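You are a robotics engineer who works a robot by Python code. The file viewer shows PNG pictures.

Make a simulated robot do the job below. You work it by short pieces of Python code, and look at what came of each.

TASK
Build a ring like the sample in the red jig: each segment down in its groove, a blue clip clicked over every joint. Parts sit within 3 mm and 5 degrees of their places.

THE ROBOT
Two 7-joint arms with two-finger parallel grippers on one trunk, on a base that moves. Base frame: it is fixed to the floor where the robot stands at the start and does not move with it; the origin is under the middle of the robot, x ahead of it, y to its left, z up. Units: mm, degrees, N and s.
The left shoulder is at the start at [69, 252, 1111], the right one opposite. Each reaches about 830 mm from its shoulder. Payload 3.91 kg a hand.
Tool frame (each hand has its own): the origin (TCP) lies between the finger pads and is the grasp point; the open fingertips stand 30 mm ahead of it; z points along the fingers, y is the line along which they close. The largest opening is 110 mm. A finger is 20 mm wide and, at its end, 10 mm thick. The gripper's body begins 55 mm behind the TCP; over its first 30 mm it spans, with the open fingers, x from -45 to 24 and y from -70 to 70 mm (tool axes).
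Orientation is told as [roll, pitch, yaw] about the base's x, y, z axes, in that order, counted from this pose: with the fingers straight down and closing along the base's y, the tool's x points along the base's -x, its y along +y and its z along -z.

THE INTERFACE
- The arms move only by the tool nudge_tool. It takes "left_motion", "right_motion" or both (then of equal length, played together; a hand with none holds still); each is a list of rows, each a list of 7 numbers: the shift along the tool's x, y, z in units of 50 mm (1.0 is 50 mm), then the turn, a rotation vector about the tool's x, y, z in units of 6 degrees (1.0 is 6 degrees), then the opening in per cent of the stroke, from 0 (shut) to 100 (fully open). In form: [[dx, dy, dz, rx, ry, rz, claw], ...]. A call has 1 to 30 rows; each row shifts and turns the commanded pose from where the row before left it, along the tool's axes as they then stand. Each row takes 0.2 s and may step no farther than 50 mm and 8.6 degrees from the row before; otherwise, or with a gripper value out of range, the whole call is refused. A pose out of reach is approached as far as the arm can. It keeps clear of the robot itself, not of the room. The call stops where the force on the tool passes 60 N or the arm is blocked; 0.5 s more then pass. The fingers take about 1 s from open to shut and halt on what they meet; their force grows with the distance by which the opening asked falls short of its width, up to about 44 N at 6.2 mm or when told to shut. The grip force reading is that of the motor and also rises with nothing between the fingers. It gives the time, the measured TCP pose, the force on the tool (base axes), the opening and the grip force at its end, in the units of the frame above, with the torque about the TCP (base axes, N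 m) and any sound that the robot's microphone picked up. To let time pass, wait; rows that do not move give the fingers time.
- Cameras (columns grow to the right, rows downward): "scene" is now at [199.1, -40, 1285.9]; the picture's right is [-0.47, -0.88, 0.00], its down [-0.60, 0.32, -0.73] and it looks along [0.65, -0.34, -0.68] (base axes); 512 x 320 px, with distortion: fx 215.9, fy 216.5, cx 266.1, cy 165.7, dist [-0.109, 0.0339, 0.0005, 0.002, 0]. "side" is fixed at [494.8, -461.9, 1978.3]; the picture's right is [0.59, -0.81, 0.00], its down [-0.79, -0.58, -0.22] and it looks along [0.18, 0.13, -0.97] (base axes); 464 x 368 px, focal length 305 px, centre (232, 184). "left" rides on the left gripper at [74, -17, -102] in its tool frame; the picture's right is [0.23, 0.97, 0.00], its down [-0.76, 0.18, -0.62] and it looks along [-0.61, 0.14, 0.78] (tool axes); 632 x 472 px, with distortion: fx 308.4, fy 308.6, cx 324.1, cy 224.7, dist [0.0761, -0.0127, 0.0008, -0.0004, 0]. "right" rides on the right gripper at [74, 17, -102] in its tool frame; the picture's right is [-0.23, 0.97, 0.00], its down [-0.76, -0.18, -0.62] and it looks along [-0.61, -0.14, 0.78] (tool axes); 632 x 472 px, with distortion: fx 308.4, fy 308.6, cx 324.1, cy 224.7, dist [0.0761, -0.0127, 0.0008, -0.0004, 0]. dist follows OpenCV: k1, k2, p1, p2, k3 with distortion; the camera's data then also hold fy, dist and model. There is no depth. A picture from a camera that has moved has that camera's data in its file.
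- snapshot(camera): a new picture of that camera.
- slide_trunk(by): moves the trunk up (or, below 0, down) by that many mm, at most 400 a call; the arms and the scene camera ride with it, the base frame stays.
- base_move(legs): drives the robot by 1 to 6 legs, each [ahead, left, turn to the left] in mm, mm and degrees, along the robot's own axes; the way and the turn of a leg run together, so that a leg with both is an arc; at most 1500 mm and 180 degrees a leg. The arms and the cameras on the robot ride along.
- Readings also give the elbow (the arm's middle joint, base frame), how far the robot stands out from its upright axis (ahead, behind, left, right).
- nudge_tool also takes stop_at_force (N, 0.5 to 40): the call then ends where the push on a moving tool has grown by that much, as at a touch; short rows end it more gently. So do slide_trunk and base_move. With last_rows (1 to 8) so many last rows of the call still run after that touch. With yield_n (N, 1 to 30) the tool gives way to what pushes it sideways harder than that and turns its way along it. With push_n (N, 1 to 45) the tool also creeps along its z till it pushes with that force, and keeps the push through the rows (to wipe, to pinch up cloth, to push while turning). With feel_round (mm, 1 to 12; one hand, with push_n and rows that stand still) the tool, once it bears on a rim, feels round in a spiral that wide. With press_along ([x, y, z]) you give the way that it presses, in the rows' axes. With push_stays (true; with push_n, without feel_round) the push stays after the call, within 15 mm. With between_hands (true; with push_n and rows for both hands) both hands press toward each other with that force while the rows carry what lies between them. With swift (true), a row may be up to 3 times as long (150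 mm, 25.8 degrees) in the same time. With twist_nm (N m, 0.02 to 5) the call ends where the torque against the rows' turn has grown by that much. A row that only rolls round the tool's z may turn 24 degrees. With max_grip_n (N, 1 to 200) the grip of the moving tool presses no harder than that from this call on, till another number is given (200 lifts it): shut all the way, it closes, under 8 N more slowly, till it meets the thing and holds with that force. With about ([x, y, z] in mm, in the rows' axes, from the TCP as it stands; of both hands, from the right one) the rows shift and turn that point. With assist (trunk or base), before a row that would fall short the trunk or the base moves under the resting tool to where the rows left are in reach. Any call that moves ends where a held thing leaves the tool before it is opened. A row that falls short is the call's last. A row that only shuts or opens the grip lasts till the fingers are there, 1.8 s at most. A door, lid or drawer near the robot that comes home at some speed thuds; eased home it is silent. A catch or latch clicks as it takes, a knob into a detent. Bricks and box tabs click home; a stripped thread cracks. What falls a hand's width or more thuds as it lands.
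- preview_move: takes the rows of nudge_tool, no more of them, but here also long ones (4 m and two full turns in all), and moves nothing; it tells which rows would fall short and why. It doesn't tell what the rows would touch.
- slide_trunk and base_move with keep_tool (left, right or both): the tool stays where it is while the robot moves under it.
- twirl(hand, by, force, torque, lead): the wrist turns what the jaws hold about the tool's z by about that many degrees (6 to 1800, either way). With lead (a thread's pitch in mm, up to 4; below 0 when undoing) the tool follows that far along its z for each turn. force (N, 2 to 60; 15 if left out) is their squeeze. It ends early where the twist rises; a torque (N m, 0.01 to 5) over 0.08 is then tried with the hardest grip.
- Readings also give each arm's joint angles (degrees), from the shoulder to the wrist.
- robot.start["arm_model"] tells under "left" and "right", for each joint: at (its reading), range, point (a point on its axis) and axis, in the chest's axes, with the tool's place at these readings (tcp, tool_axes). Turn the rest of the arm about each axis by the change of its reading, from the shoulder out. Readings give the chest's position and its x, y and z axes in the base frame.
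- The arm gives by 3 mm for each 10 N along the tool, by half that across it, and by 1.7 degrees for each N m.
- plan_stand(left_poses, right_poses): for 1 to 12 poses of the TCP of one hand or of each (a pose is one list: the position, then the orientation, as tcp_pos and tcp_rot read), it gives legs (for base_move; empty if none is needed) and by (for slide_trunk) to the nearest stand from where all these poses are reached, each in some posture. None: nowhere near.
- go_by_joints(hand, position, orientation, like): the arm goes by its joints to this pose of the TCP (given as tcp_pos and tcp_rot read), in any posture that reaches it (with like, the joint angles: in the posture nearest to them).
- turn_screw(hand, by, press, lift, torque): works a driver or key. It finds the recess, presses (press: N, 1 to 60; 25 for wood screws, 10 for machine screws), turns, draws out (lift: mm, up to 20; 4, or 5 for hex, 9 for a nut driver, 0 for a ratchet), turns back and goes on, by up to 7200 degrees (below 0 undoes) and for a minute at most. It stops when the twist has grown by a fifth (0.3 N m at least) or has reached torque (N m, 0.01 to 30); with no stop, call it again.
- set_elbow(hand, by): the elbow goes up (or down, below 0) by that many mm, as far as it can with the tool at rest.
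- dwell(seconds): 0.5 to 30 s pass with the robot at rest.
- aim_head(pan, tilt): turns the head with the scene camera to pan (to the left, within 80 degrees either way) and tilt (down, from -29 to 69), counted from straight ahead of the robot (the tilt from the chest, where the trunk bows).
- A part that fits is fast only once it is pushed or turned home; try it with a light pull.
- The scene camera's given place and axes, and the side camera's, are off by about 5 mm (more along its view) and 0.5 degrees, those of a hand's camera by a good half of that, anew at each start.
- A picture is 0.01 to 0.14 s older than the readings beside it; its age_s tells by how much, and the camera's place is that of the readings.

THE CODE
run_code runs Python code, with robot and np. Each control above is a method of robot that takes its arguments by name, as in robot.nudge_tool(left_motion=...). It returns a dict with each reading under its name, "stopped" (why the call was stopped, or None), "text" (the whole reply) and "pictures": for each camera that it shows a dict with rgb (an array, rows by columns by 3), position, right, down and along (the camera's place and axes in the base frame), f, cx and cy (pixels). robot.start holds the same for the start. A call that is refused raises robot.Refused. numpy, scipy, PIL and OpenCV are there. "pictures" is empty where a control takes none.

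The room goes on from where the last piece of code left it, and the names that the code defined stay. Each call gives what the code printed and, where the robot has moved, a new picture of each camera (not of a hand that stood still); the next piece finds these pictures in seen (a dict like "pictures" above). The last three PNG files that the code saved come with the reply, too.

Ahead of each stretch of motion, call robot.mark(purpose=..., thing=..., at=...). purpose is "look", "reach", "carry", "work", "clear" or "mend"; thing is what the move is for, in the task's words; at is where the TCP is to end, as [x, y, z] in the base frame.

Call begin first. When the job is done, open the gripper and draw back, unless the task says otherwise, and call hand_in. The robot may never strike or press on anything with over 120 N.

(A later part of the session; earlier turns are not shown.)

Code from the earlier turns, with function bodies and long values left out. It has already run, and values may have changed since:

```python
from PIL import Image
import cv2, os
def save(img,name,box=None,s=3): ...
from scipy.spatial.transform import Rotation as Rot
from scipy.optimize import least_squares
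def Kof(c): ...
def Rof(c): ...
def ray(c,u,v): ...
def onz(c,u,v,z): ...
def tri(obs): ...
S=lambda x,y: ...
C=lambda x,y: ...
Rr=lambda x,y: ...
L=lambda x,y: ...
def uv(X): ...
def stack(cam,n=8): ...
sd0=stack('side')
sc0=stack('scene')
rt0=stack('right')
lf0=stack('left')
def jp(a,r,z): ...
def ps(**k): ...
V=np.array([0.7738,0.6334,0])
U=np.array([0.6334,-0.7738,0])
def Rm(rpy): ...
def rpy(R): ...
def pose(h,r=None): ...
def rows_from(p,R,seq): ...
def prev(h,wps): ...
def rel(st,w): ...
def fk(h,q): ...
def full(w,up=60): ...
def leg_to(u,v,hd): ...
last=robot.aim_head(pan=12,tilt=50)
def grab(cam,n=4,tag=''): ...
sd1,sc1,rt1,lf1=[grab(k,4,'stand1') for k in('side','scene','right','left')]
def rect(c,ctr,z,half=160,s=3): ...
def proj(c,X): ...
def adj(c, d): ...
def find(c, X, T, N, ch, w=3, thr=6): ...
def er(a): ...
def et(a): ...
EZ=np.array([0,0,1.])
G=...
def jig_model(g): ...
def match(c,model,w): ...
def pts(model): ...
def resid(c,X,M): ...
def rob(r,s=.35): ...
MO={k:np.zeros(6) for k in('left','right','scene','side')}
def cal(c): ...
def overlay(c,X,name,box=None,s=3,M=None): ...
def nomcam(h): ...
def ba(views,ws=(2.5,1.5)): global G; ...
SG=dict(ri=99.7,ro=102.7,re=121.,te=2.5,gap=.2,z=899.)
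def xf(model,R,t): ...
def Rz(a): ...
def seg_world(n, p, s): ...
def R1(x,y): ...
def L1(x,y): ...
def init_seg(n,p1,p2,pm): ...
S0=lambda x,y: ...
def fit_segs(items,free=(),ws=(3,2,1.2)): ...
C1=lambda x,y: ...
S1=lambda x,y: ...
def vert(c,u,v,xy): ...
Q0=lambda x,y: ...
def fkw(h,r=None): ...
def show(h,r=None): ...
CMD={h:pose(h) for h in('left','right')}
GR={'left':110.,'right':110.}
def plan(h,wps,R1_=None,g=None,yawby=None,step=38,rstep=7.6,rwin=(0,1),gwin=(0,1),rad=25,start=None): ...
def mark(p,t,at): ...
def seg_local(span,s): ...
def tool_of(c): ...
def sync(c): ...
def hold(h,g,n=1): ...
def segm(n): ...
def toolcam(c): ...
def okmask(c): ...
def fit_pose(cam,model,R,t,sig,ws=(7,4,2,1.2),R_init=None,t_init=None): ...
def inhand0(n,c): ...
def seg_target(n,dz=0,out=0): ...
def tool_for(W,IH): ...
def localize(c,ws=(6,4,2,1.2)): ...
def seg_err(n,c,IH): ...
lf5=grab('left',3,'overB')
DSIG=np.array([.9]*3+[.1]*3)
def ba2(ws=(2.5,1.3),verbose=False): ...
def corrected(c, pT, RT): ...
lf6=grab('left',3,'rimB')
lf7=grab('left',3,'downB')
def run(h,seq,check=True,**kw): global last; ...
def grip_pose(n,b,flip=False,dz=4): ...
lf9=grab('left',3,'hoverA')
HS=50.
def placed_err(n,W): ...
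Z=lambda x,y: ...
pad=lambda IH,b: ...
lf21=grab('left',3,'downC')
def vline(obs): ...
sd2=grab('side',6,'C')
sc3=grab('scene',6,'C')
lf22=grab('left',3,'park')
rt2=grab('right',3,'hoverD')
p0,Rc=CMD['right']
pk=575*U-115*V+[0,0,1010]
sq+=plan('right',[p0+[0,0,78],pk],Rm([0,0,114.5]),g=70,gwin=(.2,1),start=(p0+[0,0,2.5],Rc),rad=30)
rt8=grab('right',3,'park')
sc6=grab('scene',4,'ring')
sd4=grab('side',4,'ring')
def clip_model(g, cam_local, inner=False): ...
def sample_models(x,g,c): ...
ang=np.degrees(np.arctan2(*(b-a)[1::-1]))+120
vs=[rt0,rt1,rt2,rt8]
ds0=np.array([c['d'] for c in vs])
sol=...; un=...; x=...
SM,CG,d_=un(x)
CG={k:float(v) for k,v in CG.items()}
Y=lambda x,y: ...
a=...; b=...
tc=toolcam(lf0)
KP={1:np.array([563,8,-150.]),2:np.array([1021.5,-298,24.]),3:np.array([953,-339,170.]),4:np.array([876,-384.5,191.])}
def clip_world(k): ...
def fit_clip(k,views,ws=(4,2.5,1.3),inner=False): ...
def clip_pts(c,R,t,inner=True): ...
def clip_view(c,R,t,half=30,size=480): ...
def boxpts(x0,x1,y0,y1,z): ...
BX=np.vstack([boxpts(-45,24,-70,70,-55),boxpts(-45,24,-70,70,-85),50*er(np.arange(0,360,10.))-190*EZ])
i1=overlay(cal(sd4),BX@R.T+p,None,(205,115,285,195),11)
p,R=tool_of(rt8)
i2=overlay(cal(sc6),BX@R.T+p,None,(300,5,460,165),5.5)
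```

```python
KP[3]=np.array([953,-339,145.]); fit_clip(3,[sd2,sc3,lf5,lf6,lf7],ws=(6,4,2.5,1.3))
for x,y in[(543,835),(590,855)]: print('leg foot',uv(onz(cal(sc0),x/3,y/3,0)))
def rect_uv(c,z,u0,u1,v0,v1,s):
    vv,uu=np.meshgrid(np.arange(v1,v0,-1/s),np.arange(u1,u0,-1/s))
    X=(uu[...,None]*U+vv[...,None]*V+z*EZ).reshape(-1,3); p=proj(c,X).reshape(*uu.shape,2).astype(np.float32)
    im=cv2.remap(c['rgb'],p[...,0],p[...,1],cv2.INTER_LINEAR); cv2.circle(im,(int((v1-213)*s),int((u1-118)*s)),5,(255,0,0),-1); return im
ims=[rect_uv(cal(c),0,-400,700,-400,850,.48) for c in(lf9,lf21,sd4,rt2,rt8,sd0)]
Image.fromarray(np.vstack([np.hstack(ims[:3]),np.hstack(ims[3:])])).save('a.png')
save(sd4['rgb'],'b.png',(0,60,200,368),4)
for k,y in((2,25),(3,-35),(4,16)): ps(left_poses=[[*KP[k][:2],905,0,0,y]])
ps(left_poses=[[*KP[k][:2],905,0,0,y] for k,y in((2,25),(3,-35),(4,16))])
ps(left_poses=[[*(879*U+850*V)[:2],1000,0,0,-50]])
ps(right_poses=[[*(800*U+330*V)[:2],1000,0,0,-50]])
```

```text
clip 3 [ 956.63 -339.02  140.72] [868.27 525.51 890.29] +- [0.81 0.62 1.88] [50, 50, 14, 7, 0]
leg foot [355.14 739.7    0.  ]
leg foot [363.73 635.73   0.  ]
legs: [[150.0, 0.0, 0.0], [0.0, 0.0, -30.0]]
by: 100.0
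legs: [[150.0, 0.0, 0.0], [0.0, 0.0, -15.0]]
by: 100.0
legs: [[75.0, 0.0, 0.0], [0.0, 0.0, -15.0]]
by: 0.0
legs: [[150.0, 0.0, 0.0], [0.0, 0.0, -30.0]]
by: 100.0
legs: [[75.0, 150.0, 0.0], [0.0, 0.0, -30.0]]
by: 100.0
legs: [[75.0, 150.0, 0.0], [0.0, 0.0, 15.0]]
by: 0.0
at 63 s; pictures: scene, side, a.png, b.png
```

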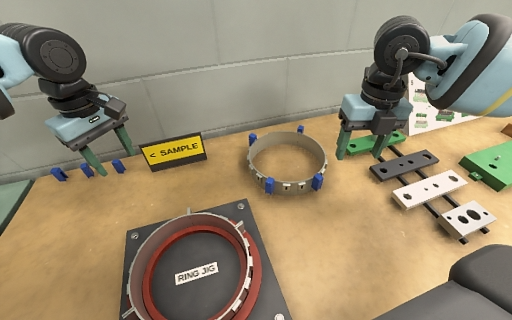

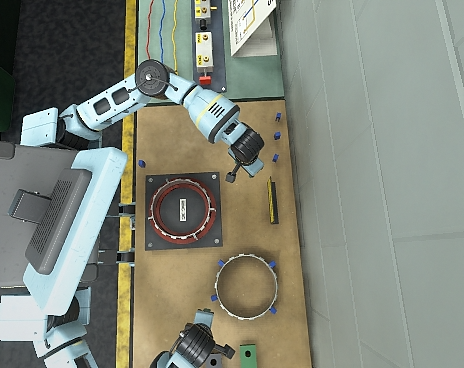

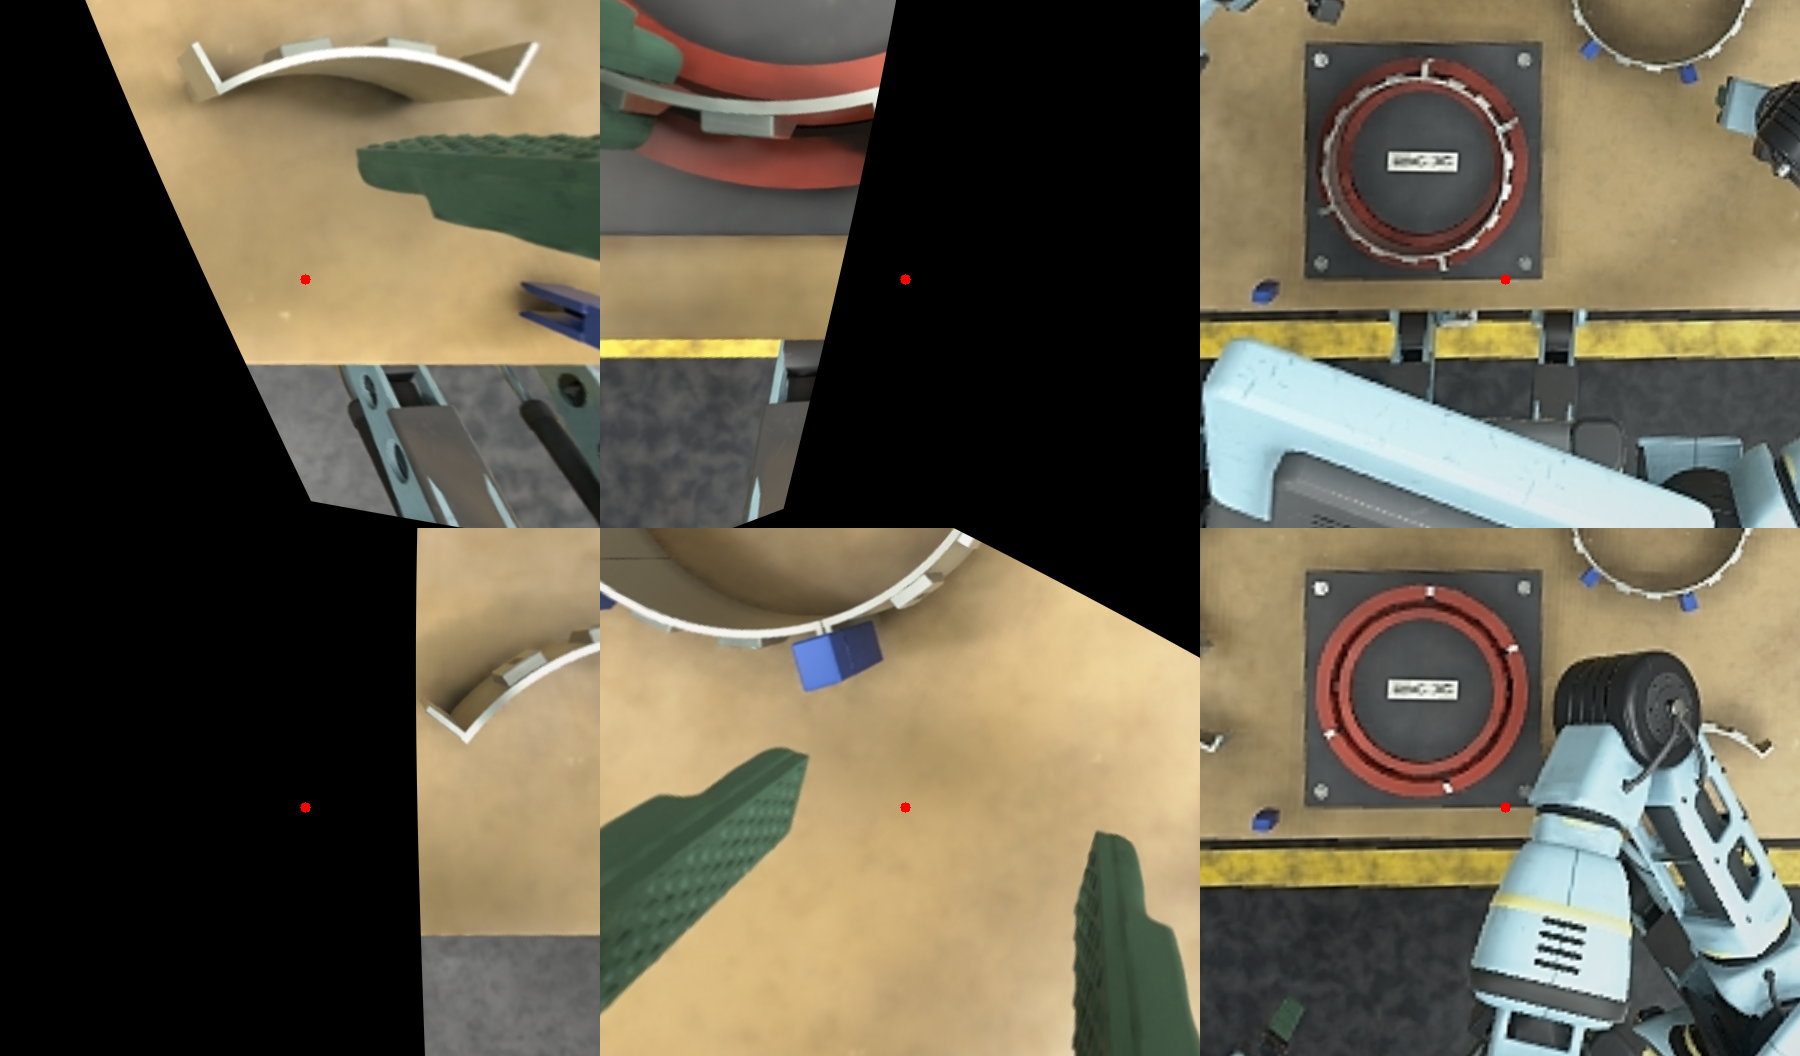

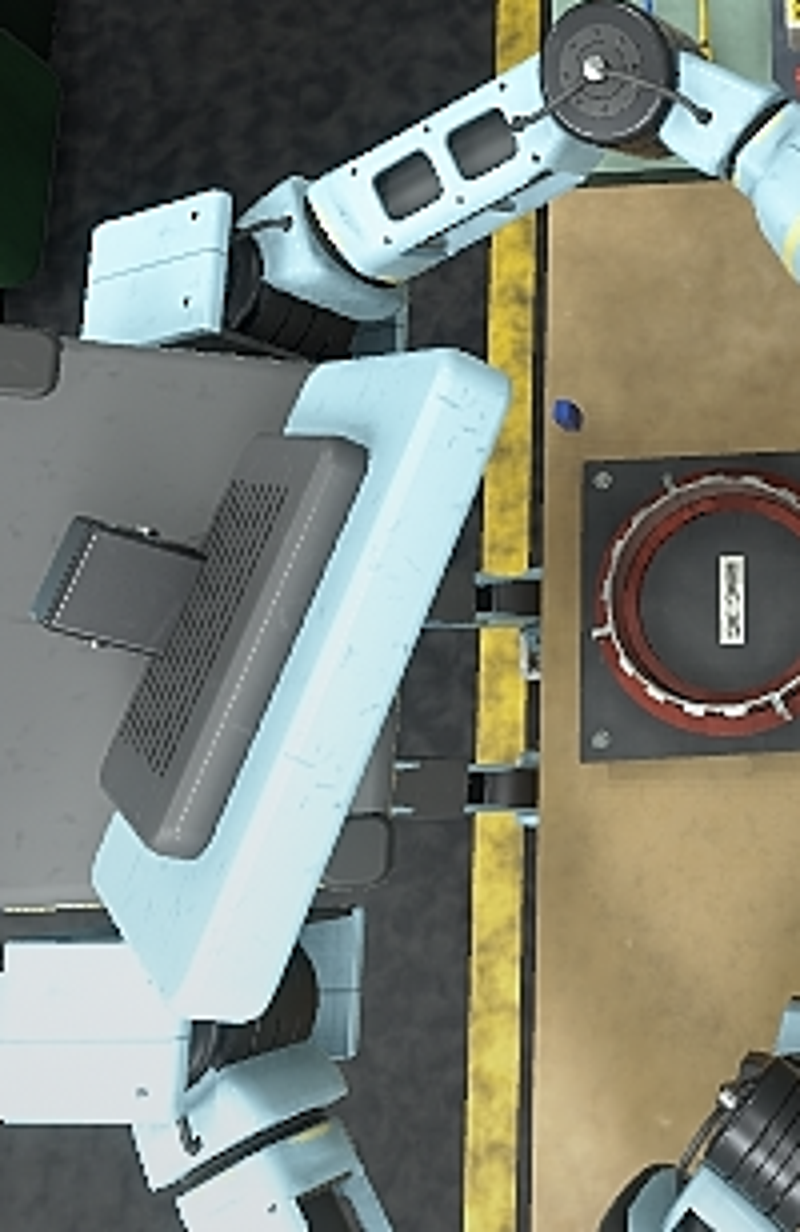

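```python
JA={1:0,2:80,3:180,4:240}
def clip_target(j,dz=0):
    a=G['a0']+JA[j]; return Rz(a),np.array([G['cx'],G['cy'],G['zp']+HS+CG['dz']+dz])+CG['rc']*er(a)[0]
def here(st,w):
    r=rel(st,w); x,y,h=last['robot x, y, heading']; p=Rz(h)@np.array(r[:3])+[x,y,0]; return [*p,r[3]+h]
def kw_(k,y,back=0): return [*(clip_world(k)[1]+[0,0,13]-back*U),y]
def jw_(j,y): return [*(clip_target(j)[1]+[0,0,13]),y]
for st in [(185,340,-50.7),(190,320,-50.7)]:
    ww=full([kw_(3,-39),jw_(1,-115.6)],70)+[[*jw_(1,0)[:2],1000,-115.6]]+full([kw_(2,25,45),jw_(4,-55.6)],70)+[[*jw_(4,0)[:2],1000,-55.6]]+full([kw_(4,16),jw_(4,-20)],70)[:4]
    print(st,prev('left',[here(st,w) for w in ww])['text'])
for st in [(30,240,-50.7),(50,260,-50.7)]:
    ww=[[*jw_(2,0)[:2],1000,-35.6],jw_(2,-35.6),[*jw_(2,0)[:2],1000,-35.6]]+full([kw_(1,-145),jw_(3,-115.6)],70)
    print(st,prev('left',[here(st,w) for w in ww])['text'])
```

```text
(185, 340, -50.7) every row is in reach
(190, 320, -50.7) every row is in reach
(30, 240, -50.7) left hand would fall short: row 5, 6 (row 5: joint 4 at its end (1 is at the shoulder); short by 47.0 mm and 0.0 degrees; another posture of the arm reaches the last pose; with assist the robot looks for a place from which the rows are in reach)
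(50, 260, -50.7) left hand would fall short: row 4, 5, 6 (row 4: joint 4 at its end (1 is at the shoulder); short by 23.0 mm and 11.0 degrees; another posture of the arm reaches the last pose; with assist the robot looks for a place from which the rows are in reach)
at 63 s; pictures: scene, side
```

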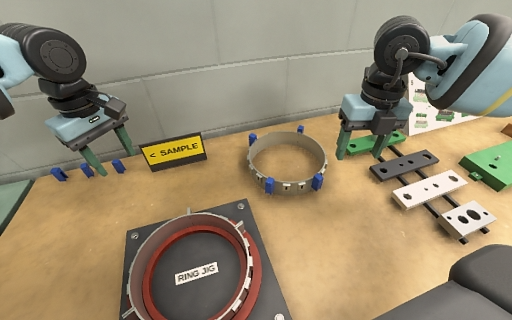

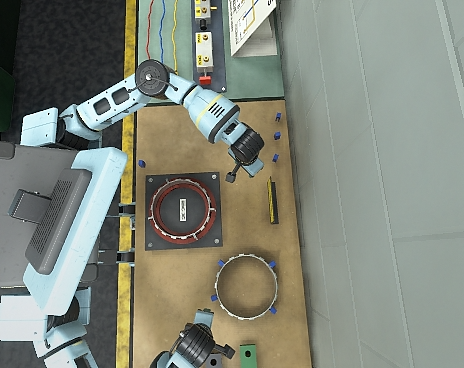

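```python
def chest(r): a=r['chest axes'][1]; return np.array(r['chest position']),np.degrees(np.arctan2(a[1],a[0]))
def drive(u,v,hd=None):
    global last
    c0,a0=chest(last); old={h:pose(h)[0] for h in CMD}
    lg=leg_to(u,v,last['robot x, y, heading'][2] if hd is None else hd); print(lg)
    last=robot.base_move(legs=[lg]); c1,a1=chest(last); R=Rz(a1-a0)
    sh=np.mean([c1-R@c0]+[pose(h)[0]-R@old[h] for h in CMD],0); sh[2]=0
    for h in CMD: CMD[h]=(R@CMD[h][0]+sh,R@CMD[h][1])
    show('left'); print(last['robot x, y, heading'],uv(np.array(last['robot x, y, heading'])),CMD['left'][0],rpy(CMD['left'][1]))
mark('reach','blue clip',clip_world(3)[1]+[0,0,13])
drive(188,325)
lf23=grab('left',3,'stand2'); sc7=grab('scene',4,'stand2')
fit_clip(3,[lf23],ws=(6,4,2.5,1.3),inner=True)
Image.fromarray(clip_view(cal(lf23),*clip_world(3),30,900)).save('a.png')
print(tool_of(lf23)[0])
```

```text
[68.02205467156341, 111.2641294230034, 0.0]
t 64.5 pos [878.7, -310.6, 1007.6] rot [-0.1, -0.1, -9.9] F [0.9, -0.9, -0.1] T [0.02, -0.01, 0.04] w 58.4 grip 0.0 stopped None
   q [141.1, 23.1, -113.4, 72.9, 113.7, -83.0, 85.2] elbow [877.9, -3.3, 1223.2] chest [403.3, 18.4, 1122.0]
[369.4, 57.9, -51.0] [189.17 322.52 -51.  ] [ 879.14 -309.89 1005.  ] [ 0.    0.   -9.91]
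clip 3 [ 957.3  -339.22  139.37] [868.84 525.9  890.29] +- [0.16 0.1  1.05] [64]
[ 879.07 -310.86 1007.65]
at 64 s; pictures: scene, right, left, side, a.png
```

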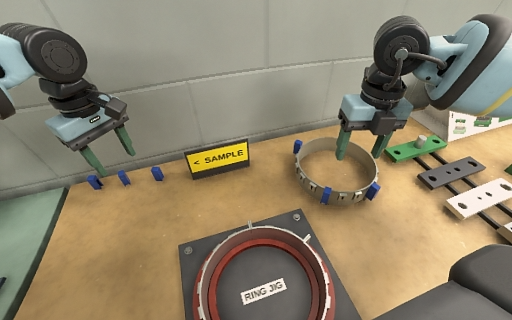

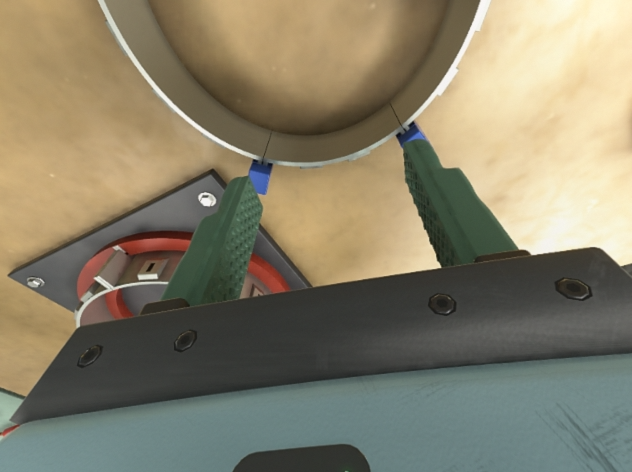

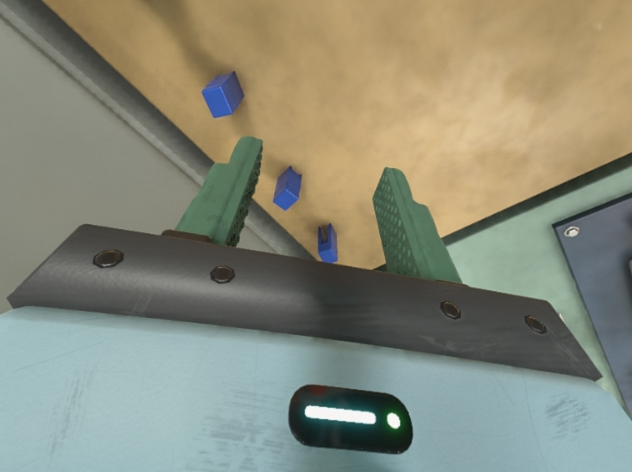

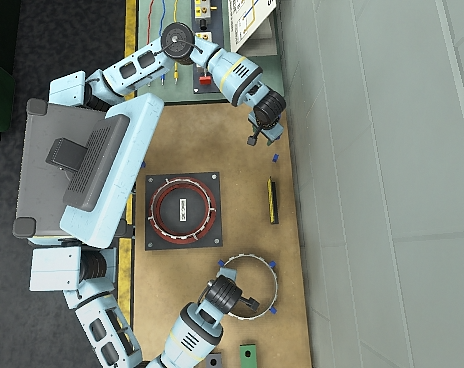

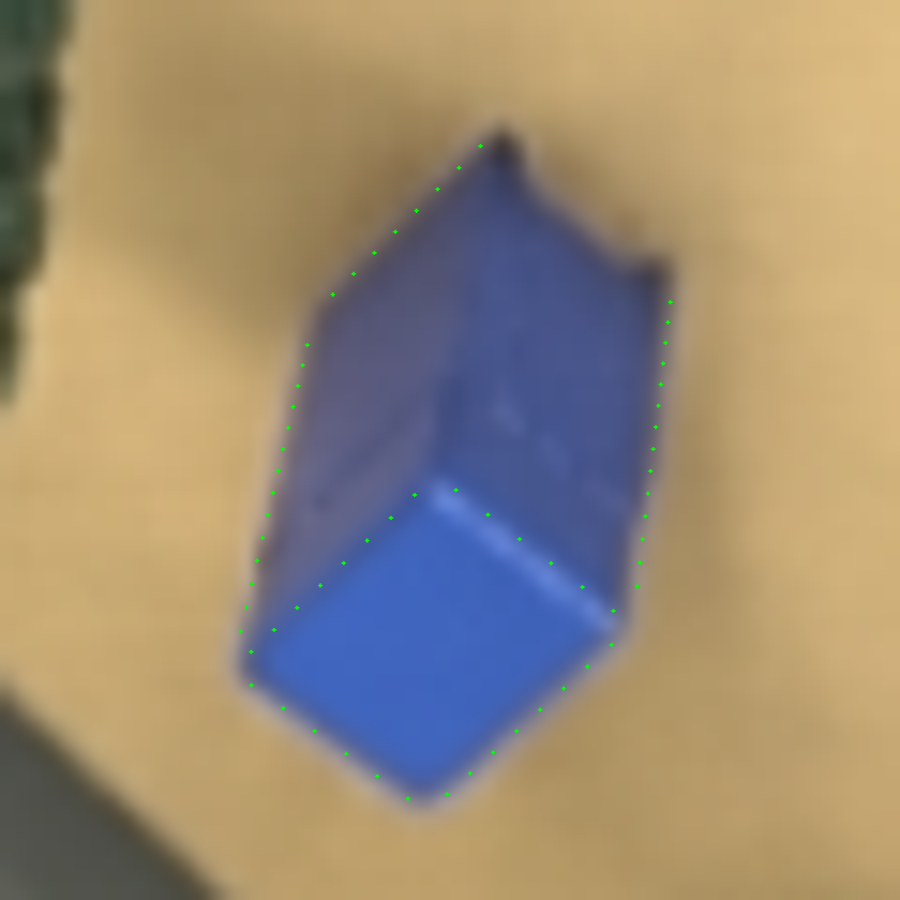

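```python
fit_clip(2,[lf23],ws=(5,3,2,1.3),inner=True); fit_clip(4,[lf23,lf22],ws=(5,3,2,1.3),inner=True)
def clip_grip(k,cam_back=True,pitch=0,roll=0,depth=17,out=1.2,side=0):
    R,t=clip_world(k); B=np.diag([1.,-1,-1]) if cam_back else np.diag([-1.,1,-1])
    Rl=Rot.from_euler('xy',[roll,pitch],degrees=True).as_matrix()@B
    mid=np.array([out,side,-depth/2]); return t+R@(mid-(30-depth/2)*Rl[:,2]),R@Rl
def clip_in_hand(c,R,t,sig,ws=(7,4,2,1.2),inner=True,**k):
    tc=toolcam(c); m=clip_model(CG,R.T@(tc['position']-t),inner); R2,t2=fit_pose(tc,m,R,t,sig,ws,**k)
    print('clip top in tool',t2,'axes',R2.round(3).tolist()); return R2,t2
g3,R3=clip_grip(3,True,pitch=4,out=1.6); print(g3,rpy(R3),uv(g3-190*R3[:,2]))
g3=g3+[0,.6,-1.2]
mark('reach','blue clip',g3)
run('left',plan('left',[g3+[0,0,45]-3*U,g3],R3,g=34,step=24,rwin=(0,.65),gwin=(0,.6),rad=20))
lf24=grab('left',3,'pre3'); p,R=tool_of(lf24); Rk,tk=clip_world(3)
pre=clip_in_hand(lf24,R.T@Rk,R.T@(tk-p),[1.5,1.5,1.5,.15,.15,2])
print('wanted',R3.T@(tk-clip_grip(3,True,pitch=4,out=1.6)[0]))
Image.fromarray(clip_view(toolcam(lf24),*pre,70,1100)).save('a.png')
```

```text
clip 2 [1024.26 -297.99   25.36] [879.35 603.82 890.29] +- [0.3  0.12 1.04] [51]
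clip 4 [ 878.47 -384.7   196.19] [854.1  436.09 890.29] +- [0.09 0.07 0.83] [63, 53]
[ 954.95 -337.2   903.24] [  0.    -4.   -40.63] [ 852.74  523.04 1092.78]
t 66.5 pos [953.0, -339.1, 903.2] rot [-0.1, -3.9, -40.4] F [0.2, 0.5, 0.0] T [0.02, -0.01, 0.01] w 34.6 grip 0.0 stopped None
   q [127.1, 19.5, -113.4, 54.7, 106.0, -75.1, 42.8] elbow [875.9, -32.1, 1149.0] chest [403.1, 18.3, 1122.0]
   >> left joints allow a turn about the tool's z of: [210.0, -130.0]
   err [-1.95 -2.5   1.16] [-0.1   0.1   0.23]
fit [-0.39 -0.15  0.52 -0.04 -0.   -0.35] +- [0.46 0.16 0.76 0.14 0.15 0.65] n 50 med 0.22
clip top in tool [-1.61  2.   15.15] axes [[0.998, -0.002, -0.067], [-0.002, -1.0, -0.002], [-0.067, 0.002, -0.998]]
wanted [-2.19  0.   13.13]
at 66 s; pictures: scene, left, side, a.png
```

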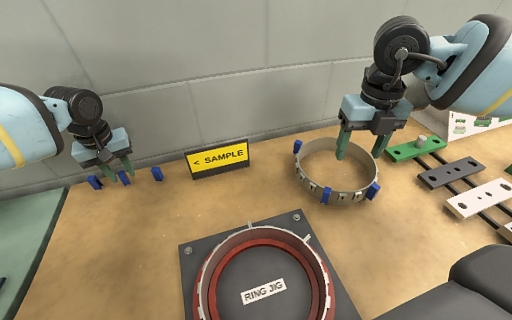

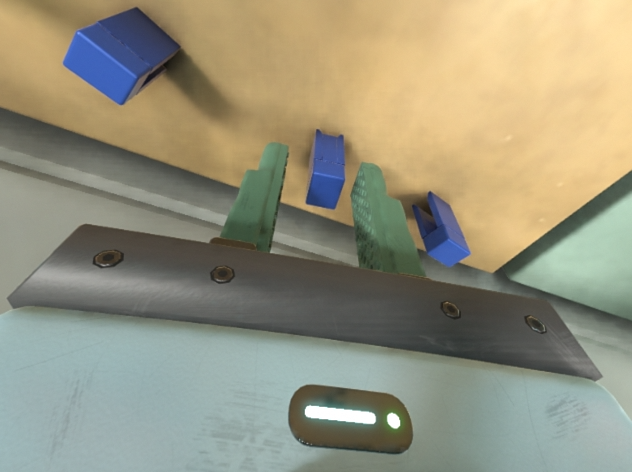

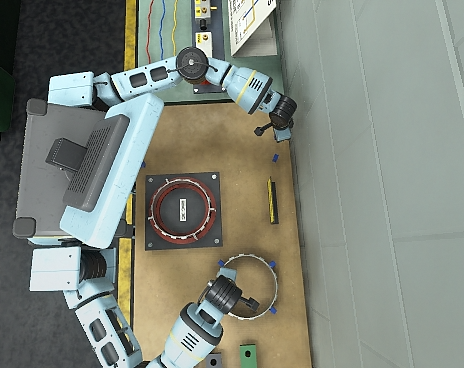

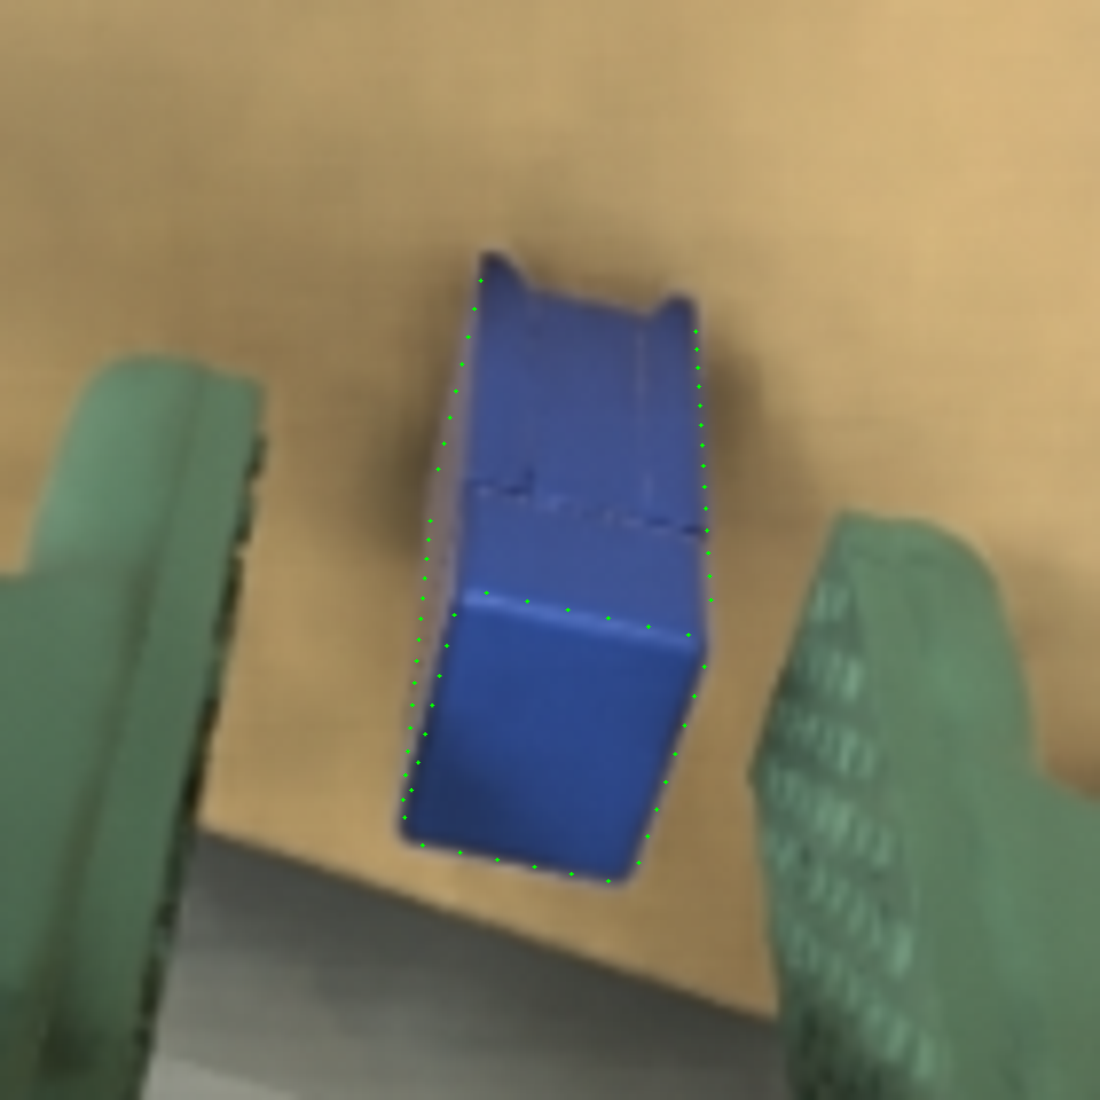

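```python
p0,Rc=CMD['left']; p1=p0+Rc@[0,1.7,1.2]
run('left',[(p1,Rc,26),(p1,Rc,0)])
lf25=grab('left',3,'grip3')
# refine the clip's size from three views of the standing clips
vs=[(lf22,(4,)),(lf23,(2,3,4)),(lf24,(2,3,4))]; x=np.r_[KP[2],KP[3],KP[4],CG['L'],CG['W'],CG['H'],np.zeros(18)]
cl={(i,k):clip_world(k)[0].T@(c['position']-clip_world(k)[1]) for i,(c,ks) in enumerate(vs) for k in ks}
def mods(x,i):
    g=dict(L=x[9],W=x[10],H=x[11]); out=[]
    for k in vs[i][1]:
        q=x[3*(k-2):3*(k-1)]; out+=xf(clip_model(g,cl[i,k],True),Rz(q[2]),np.array([q[0],q[1],SG['z']-HS+g['H']]))
    return out
cam=lambda x,i:adj(vs[i][0],MO['left']+x[12+6*i:18+6*i])
for w in(5,3,2,1.2):
    Ms=[match(cam(x,i),mods(x,i),w) for i in range(3)]
    f=lambda x:np.concatenate([.6*rob(resid(cam(x,i),pts(mods(x,i)),Ms[i]),max(w/4,.35)) for i in range(3)]+[x[12:]/np.tile(DSIG,3)])
    x=least_squares(f,x).x
print(x[:12],x[12:].reshape(3,6))
for k in(2,3,4): KP[k]=x[3*(k-2):3*(k-1)]
CG.update(L=x[9],W=x[10],H=x[11])
for i in range(3): vs[i][0]['d']=x[12+6*i:18+6*i]
p,R=tool_of(lf24); Rk,tk=clip_world(3); pre=(R.T@Rk,R.T@(tk-p)); print(pre[1])
IH=clip_in_hand(lf25,pre[0],pre[1]*[1,0,1]-[0,0,1.2],[.7,.4,.7,.3,.3,.4])
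Image.fromarray(clip_view(toolcam(lf25),*IH,70,1100)).save('a.png')
Image.fromarray(np.hstack([clip_view(cal(lf24),*clip_world(4),65,900),clip_view(cal(lf24),*clip_world(2),50,900)])).save('b.png')
```

```text
t 67.1 pos [956.0, -337.7, 902.6] rot [-0.2, -3.9, -40.4] F [0.1, -1.0, 0.7] T [-0.05, -0.01, 0.04] w 14.2 grip 43.2 stopped None
   q [127.1, 19.9, -113.4, 55.0, 105.9, -75.0, 42.8] elbow [879.1, -30.9, 1149.5] chest [403.0, 18.3, 1122.0]
   >> left joints allow a turn about the tool's z of: [210.0, -130.0]
   err [-0.12 -2.34  1.76] [-0.2   0.1   0.23]
[1023.76 -298.09   26.42  956.78 -339.24  139.44  878.18 -384.65  196.8    18.69   14.56   41.5 ] [[ 0.16  0.5  -0.16 -0.03  0.02 -0.  ]
 [-0.3  -0.26 -0.13 -0.02  0.04 -0.  ]
 [ 0.12 -0.31  0.23 -0.04 -0.04  0.01]]
[-0.87  1.78 13.89]
fit [-0.11 -0.04  0.04 -0.04 -0.   -0.01] +- [0.32 0.18 0.5  0.25 0.28 0.39] n 24 med 0.09
clip top in tool [-0.98 -0.04 12.73] axes [[0.998, 0.002, -0.068], [0.002, -1.0, -0.003], [-0.068, 0.003, -0.998]]
at 67 s; pictures: scene, left, side, a.png, b.png
```

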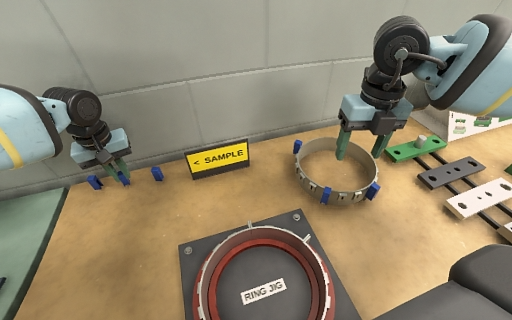

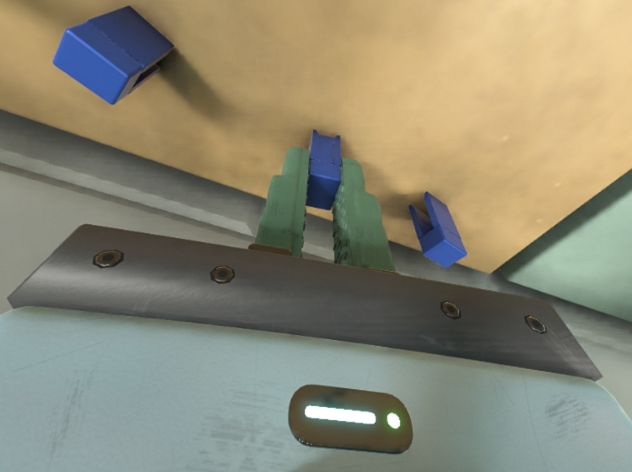

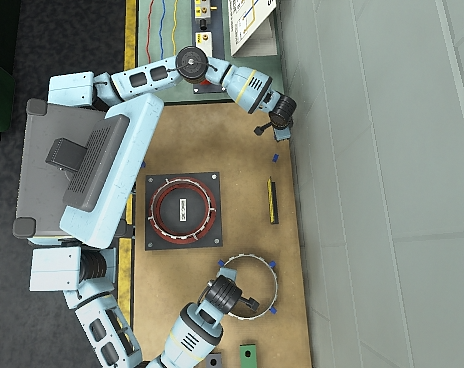

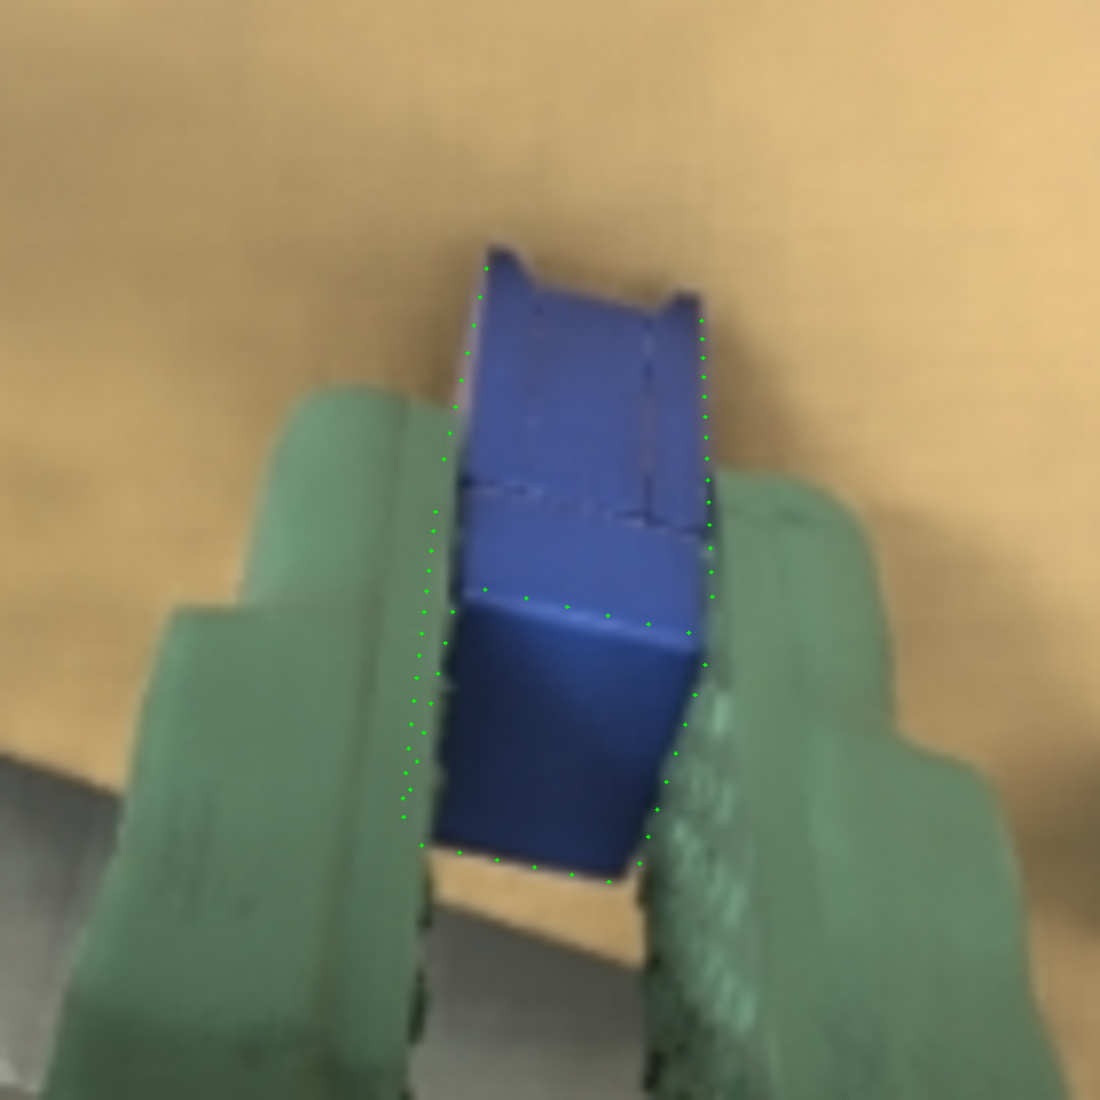

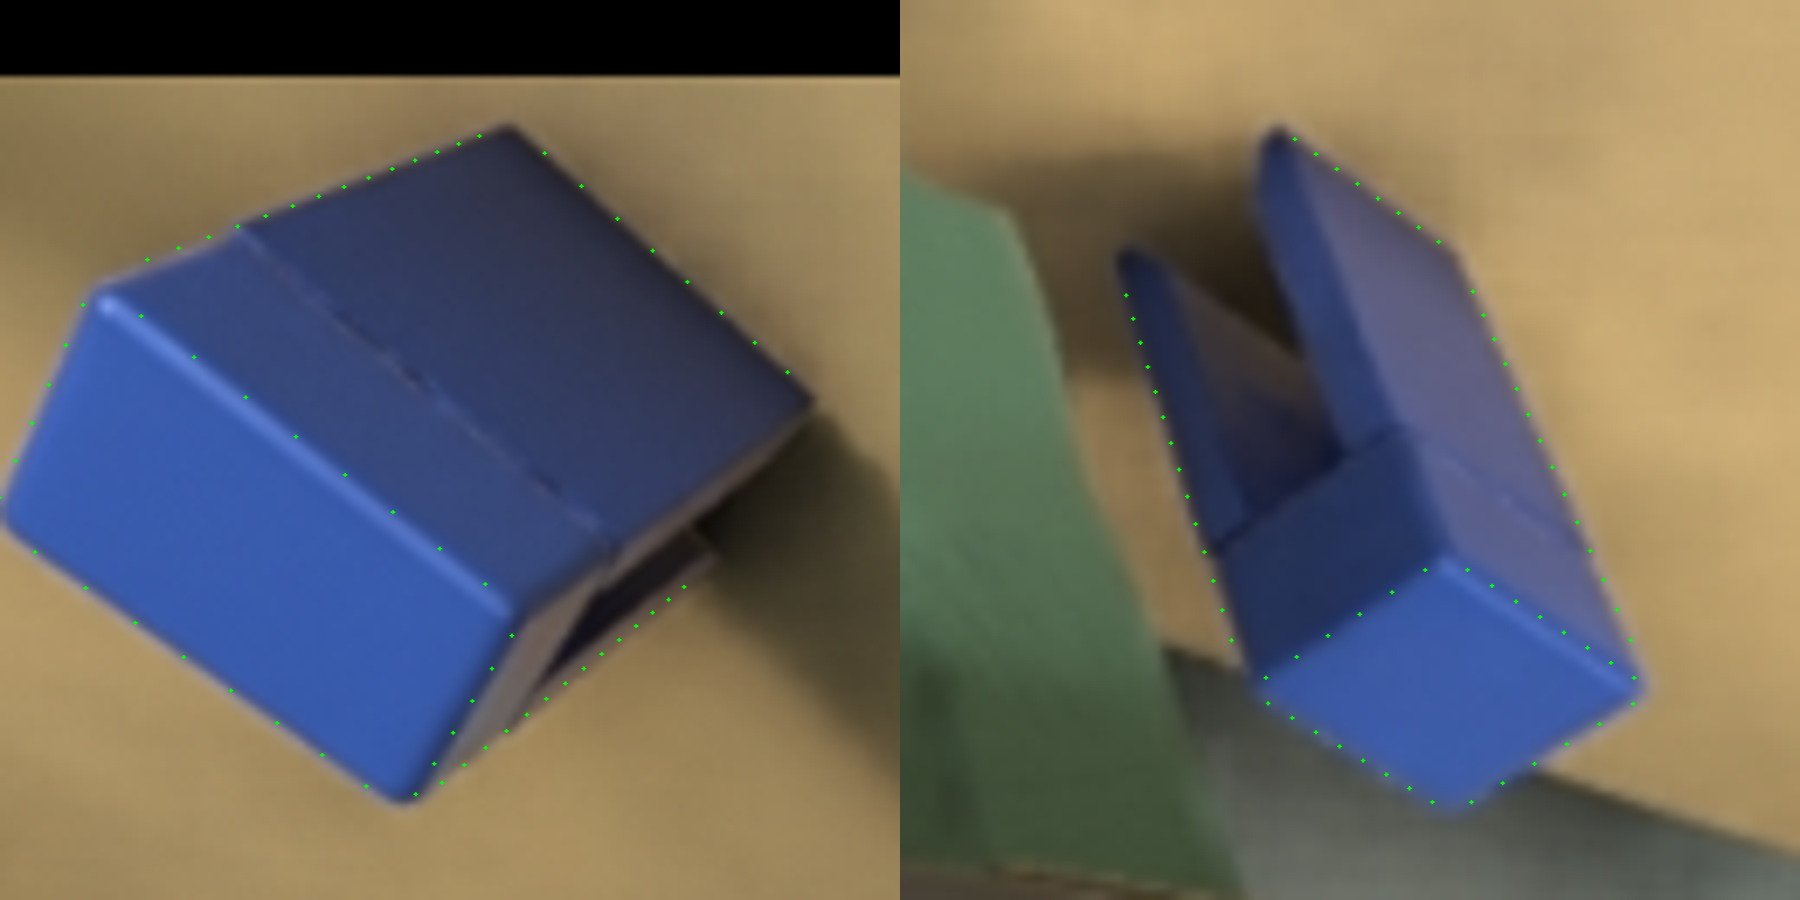

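```python
NB={1:('B','C'),2:('C','D'),3:('D','A'),4:('A','B')}
def joint_model(side):
    # one segment's end, in the joint's frame (origin ring centre on top plane, x through the joint); side=-1 before, +1 after
    s=SG; a=side*np.arange(1.5,40,1.); X=[s['ri']*er(a),s['ro']*er(a[2:])];T=[et(a),et(a[2:])];N=[er(a),-er(a[2:])]
    r=er(0);t=side*et(0); rr=np.linspace(104.5,118.5,15)[:,None]; one=np.ones((15,1))
    X+=[rr*r+(s['gap']+s['te'])*t];T+=[one*r];N+=[-one*t]
    for q in(.4,.5,.6): X+=[s['re']*r+(s['gap']+s['te']*q)*t];T+=[t];N+=[-r]
    b=side*20; r=er(b);t=et(b);o=-s['pd']*EZ
    for x in(-5,-2.5,0,2.5,5): X+=[o+s['pr']*r+x*t];T+=[t];N+=[-r]
    for sg in(-1,1):
        for x in(104.4,105,105.6): X+=[o+x*r+sg*s['pw']*t];T+=[r];N+=[-sg*t]
    return xf([(np.vstack(X),np.vstack(T),np.vstack(N),(0,.3,.7))],np.eye(3),np.array([-112,0,0]))
def noblue(c):
    im=c['rgb'].astype(int); b=((im[...,2]>im[...,0]*1.3+8)).astype(np.uint8); c['ok']=okmask(c)&(cv2.dilate(b,np.ones((7,7),np.uint8))==0)
def joint_pose(c,j):
    a=G['a0']+JA[j]; R=Rz(a); t=np.array([G['cx'],G['cy'],G['zp']+HS])+112*er(a)[0]; out=[];X=[]
    for side in(-1,1):
        R2,t2=fit_pose(cal(c),joint_model(side),R,t,[.8,.8,.4,.15,.15,.4],ws=(4,2.5,1.2)); out.append(R.T@(t2-t)); X.append(pts(xf(joint_model(side),R2,t2)))
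    print('ears (rad,tan,up)',out); return np.mean(out,0),np.vstack(X)
def clip_err(j,c,IH,e0=np.zeros(3)):
    p,R=tool_of(c); Rw,tw=R@IH[0],p+R@IH[1]; Rt_,tt=clip_target(j)
    print('clip top err (rad,tan,up)',Rt_.T@(tw-tt)-e0,'bottom',Rt_.T@(tw-41*Rw[:,2]-tt+41*EZ)-e0,'rot',Rot.from_matrix(Rt_.T@Rw).as_rotvec(degrees=True))
def look_joint(j,IH,tag,name='a.png',sig=[.3,.2,.3,.2,.4,.2]):
    c=grab('left',3,tag); IH2=clip_in_hand(c,*IH,sig,ws=(3,2,1.2)); noblue(c); localize(c); e0,X=joint_pose(c,j); clip_err(j,c,IH2,e0)
    p,R=tool_of(c)
    overlay(cal(c),np.vstack([pts(jig_model(G)),X,clip_pts(cal(c),R@IH2[0],p+R@IH2[1])]),name,(180,20,480,270),5.5)
    return c,IH2,e0
pT,RT=tool_for(clip_target(1),IH); print(pT,rpy(RT))
mark('carry','blue clip',pT)
p0=CMD['left'][0]
up=p0-12*U;up[2]=985; ov=pT.copy();ov[2]=1005
run('left',plan('left',[up,ov,pT+[0,0,37]],RT,step=36,rwin=(.22,.85),rad=35))
lf26,IH2,e0=look_joint(1,IH,'overJ1')
```

```text
[ 564.96 -116.77  935.13] [  -0.16   -3.91 -115.49]
t 71.0 pos [564.2, -117.5, 971.9] rot [-0.2, -4.0, -115.4] F [0.1, 0.0, -1.3] T [0.04, -0.04, 0.01] w 14.2 grip 43.9 stopped None
   q [146.2, 17.7, -99.3, 140.1, 103.7, -67.7, 54.0] elbow [849.2, -20.5, 1258.0] chest [403.3, 18.3, 1121.8]
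   >> left joints allow a turn about the tool's z of: [230.0, -20.0]
   err [-0.76 -0.73 -0.23] [-0.04 -0.09  0.09]
fit [-0.2  -0.09 -0.02 -0.07  0.21  0.02] +- [0.17 0.12 0.25 0.18 0.36 0.2 ] n 32 med 0.22
clip top in tool [-1.18 -0.14 12.71] axes [[0.997, 0.002, -0.072], [0.002, -1.0, -0.004], [-0.072, 0.004, -0.997]]
loc [ 0.3  -0.59 -0.78  0.02  0.09 -0.04] 190 0.14
fit [ 0.08  0.41  0.04 -0.03 -0.02 -0.34] +- [0.18 0.29 0.37 0.15 0.15 0.2 ] n 62 med 0.07
fit [-0.17 -0.15  0.16 -0.01  0.04  0.27] +- [0.2  0.24 0.37 0.15 0.15 0.19] n 72 med 0.14
ears (rad,tan,up) [array([0.41, 0.1 , 0.04]), array([-0.21,  0.09,  0.16])]
clip top err (rad,tan,up) [-2.16  0.16 37.38] bottom [-2.05 -0.01 37.38] rot [-0.24 -0.15  0.09]
at 71 s; pictures: scene, left, side, a.png
```

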